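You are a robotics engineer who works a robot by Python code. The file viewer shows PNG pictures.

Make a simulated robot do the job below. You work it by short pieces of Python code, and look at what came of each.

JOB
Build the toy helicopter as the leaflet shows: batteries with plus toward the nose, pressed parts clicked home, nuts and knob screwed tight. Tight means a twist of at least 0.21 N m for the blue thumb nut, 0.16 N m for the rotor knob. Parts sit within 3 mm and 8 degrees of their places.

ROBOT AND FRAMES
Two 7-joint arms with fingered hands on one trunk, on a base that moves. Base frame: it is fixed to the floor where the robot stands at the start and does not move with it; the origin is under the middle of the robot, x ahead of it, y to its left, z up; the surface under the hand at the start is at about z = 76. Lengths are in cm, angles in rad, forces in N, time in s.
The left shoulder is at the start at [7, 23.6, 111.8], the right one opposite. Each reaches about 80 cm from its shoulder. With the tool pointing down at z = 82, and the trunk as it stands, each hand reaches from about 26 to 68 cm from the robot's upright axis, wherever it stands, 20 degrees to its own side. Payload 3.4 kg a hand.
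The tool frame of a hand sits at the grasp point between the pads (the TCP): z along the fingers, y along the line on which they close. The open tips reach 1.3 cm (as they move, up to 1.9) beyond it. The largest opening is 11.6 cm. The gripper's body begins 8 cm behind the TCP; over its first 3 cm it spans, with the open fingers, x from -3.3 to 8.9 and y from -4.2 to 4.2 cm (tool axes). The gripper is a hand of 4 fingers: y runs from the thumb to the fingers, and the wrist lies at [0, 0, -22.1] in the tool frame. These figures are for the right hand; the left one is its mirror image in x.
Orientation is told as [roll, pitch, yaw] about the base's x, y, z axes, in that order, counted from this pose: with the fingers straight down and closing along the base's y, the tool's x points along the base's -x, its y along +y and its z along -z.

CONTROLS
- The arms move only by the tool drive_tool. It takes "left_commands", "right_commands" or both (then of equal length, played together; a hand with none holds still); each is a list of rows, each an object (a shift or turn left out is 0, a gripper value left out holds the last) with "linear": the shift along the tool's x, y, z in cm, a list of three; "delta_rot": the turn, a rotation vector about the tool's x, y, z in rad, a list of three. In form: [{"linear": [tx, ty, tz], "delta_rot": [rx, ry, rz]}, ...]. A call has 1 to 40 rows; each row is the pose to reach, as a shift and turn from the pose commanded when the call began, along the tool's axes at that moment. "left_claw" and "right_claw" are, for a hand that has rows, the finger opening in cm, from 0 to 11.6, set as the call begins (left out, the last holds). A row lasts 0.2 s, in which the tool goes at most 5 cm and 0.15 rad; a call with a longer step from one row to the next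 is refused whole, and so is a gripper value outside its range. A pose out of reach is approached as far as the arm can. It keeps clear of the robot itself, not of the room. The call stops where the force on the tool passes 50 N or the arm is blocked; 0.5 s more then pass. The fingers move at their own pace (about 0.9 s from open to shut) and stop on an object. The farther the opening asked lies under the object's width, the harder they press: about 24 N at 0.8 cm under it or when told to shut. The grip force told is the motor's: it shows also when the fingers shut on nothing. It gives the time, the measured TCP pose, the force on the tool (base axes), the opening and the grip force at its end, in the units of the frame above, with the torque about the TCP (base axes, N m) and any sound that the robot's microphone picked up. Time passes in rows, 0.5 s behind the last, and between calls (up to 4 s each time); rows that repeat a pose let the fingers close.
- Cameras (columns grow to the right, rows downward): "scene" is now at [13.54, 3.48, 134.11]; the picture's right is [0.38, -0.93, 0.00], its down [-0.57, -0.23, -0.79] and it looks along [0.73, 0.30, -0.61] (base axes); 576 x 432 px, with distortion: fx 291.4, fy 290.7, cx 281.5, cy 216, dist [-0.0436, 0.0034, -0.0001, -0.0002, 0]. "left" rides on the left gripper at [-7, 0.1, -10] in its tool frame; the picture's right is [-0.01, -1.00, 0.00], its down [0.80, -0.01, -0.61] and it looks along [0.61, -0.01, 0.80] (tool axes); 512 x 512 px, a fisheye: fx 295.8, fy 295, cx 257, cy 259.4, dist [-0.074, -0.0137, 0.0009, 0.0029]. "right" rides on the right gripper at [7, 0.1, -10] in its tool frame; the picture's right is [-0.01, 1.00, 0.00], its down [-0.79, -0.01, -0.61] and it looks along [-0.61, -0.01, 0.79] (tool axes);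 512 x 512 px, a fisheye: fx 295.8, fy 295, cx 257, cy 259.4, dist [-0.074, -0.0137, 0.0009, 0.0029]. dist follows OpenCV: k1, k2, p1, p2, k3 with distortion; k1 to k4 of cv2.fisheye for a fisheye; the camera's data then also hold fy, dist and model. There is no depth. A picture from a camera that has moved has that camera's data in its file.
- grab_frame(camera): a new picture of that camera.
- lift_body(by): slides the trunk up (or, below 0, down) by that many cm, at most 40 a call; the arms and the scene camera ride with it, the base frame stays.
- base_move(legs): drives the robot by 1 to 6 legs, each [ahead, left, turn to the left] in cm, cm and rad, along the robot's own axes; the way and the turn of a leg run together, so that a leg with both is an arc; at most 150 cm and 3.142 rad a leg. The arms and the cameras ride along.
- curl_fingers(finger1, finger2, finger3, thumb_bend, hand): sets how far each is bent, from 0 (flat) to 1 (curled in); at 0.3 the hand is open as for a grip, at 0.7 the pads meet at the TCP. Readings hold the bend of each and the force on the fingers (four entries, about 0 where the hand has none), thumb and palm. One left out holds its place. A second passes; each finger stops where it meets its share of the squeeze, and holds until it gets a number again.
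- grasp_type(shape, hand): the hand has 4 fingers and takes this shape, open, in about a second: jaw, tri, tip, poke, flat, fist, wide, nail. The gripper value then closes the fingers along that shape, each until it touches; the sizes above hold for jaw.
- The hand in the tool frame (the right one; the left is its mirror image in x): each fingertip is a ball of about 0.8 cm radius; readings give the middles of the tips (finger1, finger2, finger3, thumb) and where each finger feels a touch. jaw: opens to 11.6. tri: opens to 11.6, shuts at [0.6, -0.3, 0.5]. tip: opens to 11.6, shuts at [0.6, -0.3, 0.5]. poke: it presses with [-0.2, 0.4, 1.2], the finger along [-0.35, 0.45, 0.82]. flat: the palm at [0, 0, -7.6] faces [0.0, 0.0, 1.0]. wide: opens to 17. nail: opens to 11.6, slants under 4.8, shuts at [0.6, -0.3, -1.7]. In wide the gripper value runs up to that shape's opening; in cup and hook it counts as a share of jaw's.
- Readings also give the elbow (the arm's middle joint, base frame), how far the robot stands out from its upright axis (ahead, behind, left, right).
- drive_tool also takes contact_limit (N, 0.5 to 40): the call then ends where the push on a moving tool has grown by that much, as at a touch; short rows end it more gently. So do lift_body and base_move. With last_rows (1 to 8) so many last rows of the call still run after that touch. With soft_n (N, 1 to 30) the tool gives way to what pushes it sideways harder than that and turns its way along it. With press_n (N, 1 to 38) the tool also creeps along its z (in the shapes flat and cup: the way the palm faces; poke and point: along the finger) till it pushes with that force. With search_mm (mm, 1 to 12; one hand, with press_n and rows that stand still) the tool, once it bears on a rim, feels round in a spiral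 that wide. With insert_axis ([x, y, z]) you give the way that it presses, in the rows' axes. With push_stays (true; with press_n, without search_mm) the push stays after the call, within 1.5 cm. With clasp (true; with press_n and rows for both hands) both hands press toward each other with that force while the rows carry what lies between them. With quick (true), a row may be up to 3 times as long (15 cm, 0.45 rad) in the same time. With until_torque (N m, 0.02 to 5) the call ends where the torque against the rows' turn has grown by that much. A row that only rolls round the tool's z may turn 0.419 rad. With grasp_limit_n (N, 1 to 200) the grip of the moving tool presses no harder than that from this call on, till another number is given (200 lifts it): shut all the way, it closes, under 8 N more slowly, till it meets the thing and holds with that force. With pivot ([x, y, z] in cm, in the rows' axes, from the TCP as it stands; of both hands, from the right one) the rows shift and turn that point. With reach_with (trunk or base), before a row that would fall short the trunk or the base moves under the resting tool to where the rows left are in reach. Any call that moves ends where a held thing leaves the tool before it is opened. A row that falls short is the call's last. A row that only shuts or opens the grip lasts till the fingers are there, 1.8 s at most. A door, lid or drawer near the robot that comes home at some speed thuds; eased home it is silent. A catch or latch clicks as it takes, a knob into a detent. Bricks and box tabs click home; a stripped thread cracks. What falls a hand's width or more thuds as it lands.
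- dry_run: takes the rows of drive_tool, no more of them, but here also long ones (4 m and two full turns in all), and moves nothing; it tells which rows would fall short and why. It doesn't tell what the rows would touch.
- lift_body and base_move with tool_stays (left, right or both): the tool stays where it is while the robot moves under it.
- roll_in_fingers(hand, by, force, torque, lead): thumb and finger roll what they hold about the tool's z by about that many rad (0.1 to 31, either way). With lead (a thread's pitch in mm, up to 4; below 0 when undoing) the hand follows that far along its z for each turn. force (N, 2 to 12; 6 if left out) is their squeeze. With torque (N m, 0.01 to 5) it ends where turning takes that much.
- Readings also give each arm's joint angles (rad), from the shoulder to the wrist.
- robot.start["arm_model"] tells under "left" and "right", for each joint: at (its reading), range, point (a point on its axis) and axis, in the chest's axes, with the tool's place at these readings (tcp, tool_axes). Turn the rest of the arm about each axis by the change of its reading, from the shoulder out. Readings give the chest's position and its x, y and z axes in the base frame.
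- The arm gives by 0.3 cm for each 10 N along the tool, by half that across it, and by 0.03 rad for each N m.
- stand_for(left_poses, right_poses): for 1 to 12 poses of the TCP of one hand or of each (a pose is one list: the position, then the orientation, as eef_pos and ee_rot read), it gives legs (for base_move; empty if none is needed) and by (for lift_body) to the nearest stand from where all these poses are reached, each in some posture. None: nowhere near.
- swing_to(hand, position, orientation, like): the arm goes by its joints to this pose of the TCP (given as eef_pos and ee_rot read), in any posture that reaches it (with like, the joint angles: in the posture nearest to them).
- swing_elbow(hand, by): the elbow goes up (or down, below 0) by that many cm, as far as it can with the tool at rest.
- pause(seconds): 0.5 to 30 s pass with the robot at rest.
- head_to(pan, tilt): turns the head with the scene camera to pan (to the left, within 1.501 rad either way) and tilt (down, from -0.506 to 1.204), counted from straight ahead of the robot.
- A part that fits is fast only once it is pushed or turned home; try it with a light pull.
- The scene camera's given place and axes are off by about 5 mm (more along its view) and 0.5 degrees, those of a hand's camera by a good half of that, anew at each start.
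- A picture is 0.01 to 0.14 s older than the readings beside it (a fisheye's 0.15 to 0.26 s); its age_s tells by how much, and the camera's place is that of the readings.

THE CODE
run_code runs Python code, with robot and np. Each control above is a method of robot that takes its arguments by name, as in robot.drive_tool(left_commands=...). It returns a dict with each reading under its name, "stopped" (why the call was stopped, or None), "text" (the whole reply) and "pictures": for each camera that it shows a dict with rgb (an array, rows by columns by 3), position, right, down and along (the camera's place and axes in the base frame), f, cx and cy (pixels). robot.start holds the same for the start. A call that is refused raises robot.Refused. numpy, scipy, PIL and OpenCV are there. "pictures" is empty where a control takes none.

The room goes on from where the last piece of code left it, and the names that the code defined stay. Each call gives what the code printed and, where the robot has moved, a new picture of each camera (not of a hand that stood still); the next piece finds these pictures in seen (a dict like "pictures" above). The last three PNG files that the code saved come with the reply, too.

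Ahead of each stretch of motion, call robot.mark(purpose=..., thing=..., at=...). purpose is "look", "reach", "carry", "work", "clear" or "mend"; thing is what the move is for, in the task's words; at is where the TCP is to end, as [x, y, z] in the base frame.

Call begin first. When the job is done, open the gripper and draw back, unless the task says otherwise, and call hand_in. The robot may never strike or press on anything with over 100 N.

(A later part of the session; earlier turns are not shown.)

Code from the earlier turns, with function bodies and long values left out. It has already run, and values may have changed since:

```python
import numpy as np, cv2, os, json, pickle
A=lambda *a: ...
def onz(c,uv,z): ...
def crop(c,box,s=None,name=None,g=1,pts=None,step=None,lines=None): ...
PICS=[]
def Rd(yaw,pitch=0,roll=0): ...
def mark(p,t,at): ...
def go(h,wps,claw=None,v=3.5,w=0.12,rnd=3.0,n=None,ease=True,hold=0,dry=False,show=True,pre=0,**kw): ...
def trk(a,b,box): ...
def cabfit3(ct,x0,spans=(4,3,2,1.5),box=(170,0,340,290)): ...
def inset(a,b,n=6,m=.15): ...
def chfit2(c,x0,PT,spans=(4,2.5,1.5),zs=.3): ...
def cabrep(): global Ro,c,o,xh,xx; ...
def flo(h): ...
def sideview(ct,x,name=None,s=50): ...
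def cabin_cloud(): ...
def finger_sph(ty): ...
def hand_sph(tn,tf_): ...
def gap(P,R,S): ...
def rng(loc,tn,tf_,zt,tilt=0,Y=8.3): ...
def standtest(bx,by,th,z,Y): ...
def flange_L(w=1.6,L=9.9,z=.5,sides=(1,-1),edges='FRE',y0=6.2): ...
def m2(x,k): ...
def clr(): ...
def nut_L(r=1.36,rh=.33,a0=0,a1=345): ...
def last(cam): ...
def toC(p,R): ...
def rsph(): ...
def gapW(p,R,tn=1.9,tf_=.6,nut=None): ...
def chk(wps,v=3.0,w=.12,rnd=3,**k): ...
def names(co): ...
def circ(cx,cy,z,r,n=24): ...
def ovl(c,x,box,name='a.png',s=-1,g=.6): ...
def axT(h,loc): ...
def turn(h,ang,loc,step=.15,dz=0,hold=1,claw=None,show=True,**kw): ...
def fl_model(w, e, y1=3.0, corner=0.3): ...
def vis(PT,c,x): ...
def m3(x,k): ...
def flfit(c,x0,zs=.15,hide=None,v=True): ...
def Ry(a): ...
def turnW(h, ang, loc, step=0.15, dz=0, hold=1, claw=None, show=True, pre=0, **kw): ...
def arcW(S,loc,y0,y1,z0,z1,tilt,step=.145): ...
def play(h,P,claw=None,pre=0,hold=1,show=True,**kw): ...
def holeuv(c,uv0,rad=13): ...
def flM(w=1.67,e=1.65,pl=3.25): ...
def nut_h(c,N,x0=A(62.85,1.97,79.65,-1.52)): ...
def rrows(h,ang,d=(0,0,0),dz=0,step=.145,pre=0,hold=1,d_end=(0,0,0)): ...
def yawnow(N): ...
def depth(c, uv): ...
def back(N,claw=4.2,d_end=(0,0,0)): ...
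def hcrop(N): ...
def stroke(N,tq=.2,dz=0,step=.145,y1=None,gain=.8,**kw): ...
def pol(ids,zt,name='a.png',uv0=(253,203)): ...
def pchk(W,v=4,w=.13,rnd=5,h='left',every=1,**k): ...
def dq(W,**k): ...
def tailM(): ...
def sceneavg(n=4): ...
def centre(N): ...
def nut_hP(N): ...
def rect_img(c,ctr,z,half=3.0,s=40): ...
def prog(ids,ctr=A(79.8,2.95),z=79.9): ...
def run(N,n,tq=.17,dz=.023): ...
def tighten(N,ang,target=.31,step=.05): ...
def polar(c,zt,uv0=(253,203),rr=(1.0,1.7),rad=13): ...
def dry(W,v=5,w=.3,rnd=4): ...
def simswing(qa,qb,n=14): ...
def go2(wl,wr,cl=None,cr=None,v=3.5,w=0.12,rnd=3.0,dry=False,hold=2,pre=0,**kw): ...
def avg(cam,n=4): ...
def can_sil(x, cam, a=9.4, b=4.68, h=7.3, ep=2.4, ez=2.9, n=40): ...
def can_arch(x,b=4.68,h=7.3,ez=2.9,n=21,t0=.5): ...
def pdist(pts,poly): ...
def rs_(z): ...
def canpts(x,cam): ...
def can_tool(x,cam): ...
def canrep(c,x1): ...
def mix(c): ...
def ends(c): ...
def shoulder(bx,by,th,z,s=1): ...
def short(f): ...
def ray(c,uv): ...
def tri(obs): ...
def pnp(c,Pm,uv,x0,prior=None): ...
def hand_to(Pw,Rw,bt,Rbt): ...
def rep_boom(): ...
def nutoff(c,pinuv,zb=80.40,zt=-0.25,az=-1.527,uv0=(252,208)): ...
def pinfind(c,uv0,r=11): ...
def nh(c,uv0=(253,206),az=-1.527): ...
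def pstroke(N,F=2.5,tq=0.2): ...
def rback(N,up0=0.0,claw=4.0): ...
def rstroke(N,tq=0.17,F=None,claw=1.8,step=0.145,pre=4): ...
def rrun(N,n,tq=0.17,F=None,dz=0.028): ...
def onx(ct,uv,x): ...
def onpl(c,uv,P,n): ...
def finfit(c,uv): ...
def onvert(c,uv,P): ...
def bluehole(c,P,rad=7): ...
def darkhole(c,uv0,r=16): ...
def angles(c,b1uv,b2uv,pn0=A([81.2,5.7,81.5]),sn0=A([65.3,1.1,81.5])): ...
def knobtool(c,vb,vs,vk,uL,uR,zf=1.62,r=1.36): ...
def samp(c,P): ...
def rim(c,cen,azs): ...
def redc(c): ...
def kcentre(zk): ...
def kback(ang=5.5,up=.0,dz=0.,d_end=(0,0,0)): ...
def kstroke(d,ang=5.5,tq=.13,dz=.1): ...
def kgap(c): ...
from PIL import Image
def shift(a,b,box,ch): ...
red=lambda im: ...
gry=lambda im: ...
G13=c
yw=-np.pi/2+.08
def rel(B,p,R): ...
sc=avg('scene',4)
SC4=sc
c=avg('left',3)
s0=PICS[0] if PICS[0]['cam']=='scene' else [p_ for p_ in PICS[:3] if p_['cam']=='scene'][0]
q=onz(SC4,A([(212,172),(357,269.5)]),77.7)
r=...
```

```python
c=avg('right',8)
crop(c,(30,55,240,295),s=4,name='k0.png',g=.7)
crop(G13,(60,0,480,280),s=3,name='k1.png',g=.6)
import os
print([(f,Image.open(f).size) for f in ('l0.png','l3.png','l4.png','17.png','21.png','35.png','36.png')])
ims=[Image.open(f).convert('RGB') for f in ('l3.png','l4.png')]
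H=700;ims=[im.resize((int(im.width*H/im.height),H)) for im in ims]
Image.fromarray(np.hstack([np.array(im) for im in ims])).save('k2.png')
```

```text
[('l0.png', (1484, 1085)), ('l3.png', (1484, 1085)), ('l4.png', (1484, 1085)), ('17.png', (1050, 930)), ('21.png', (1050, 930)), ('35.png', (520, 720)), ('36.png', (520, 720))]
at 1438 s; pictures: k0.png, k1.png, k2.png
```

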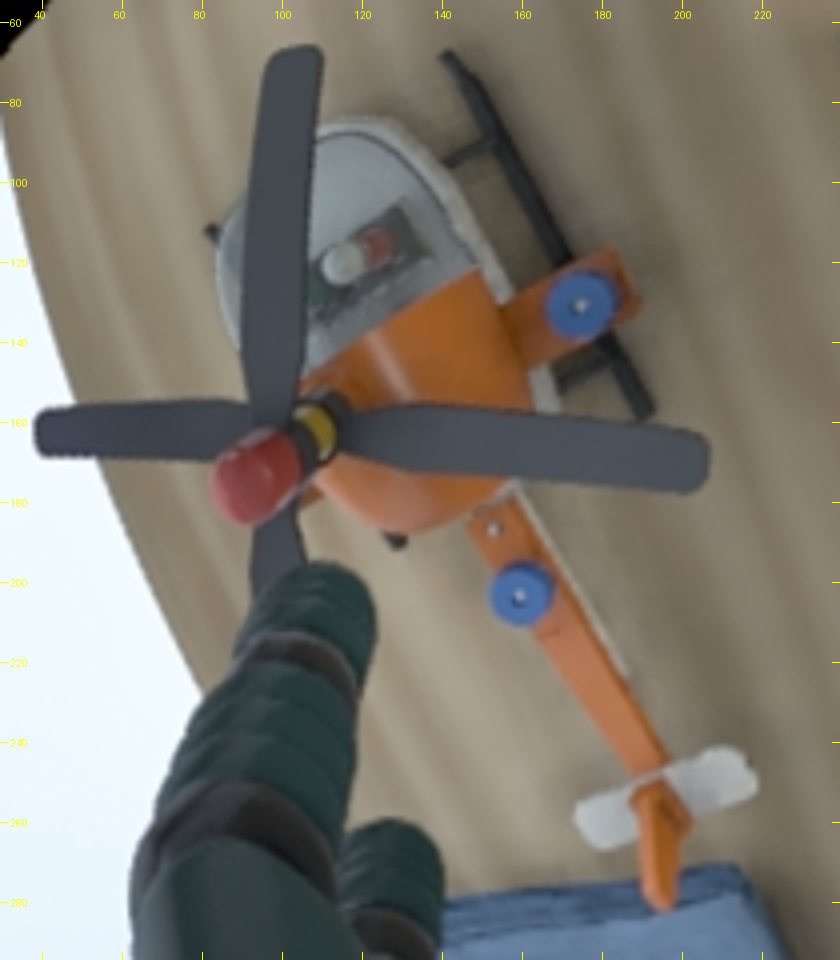

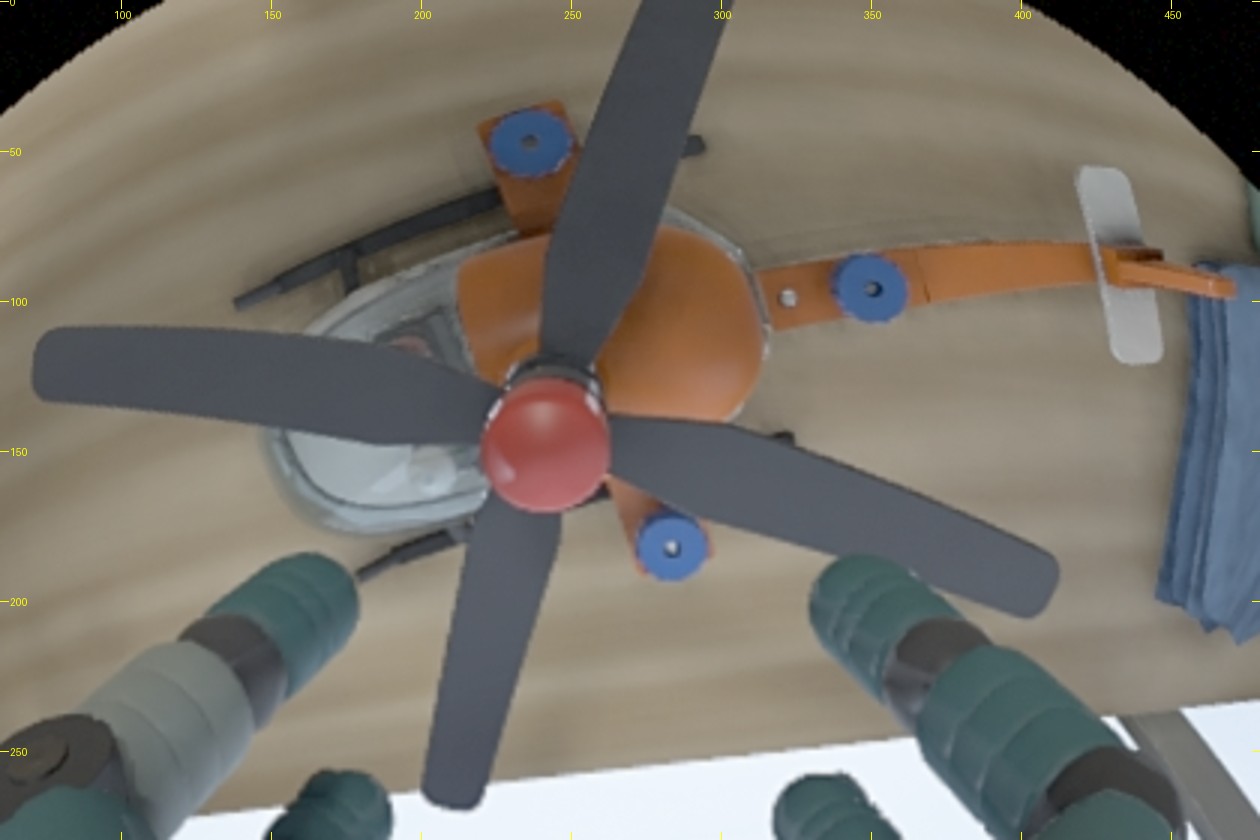

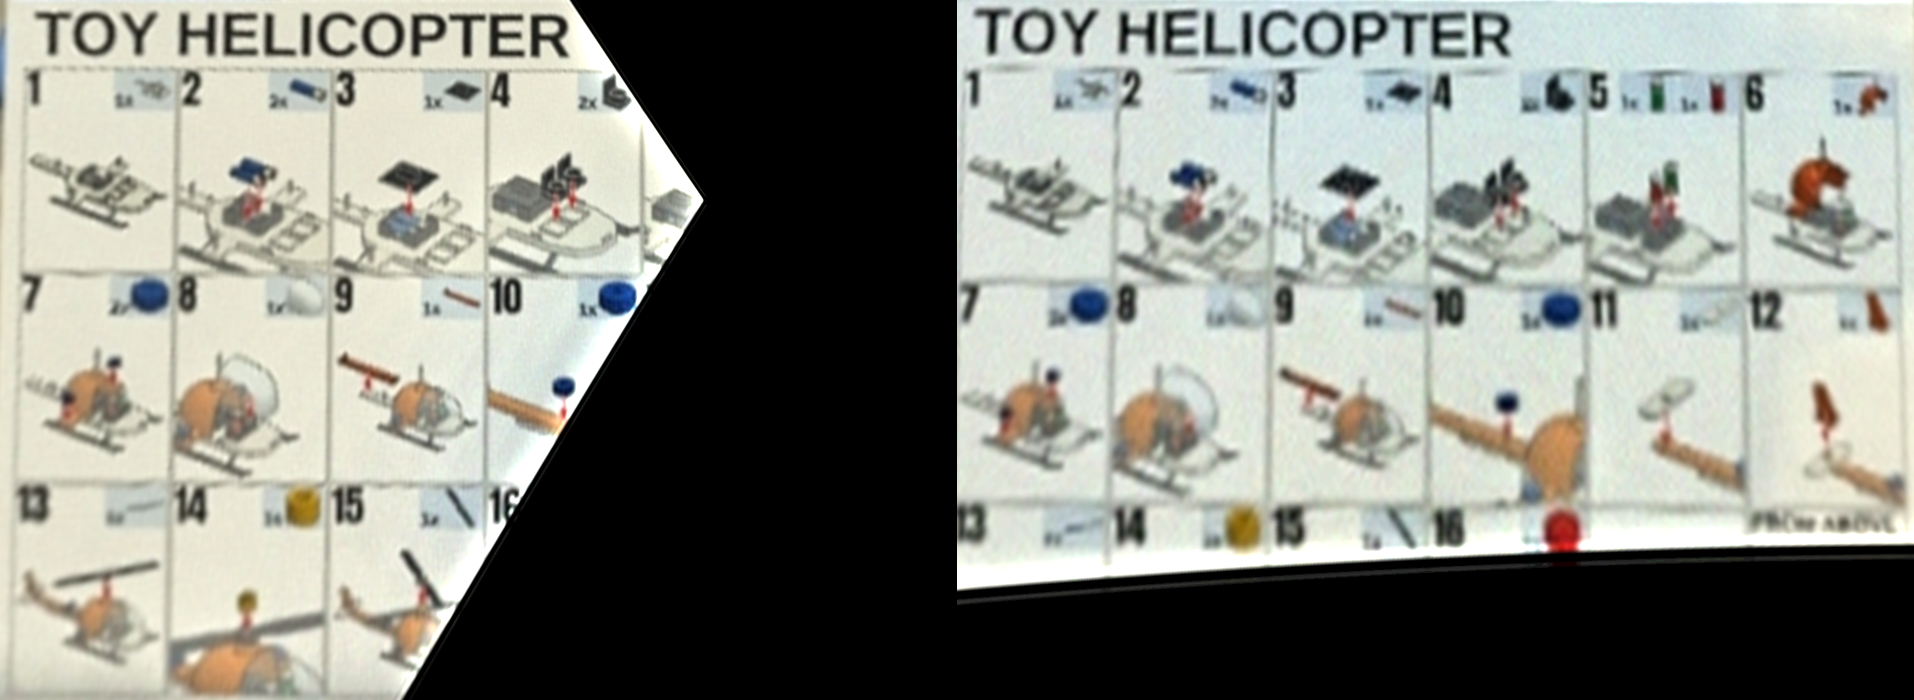

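Request:
hand_in()

```text
Handed in.
```

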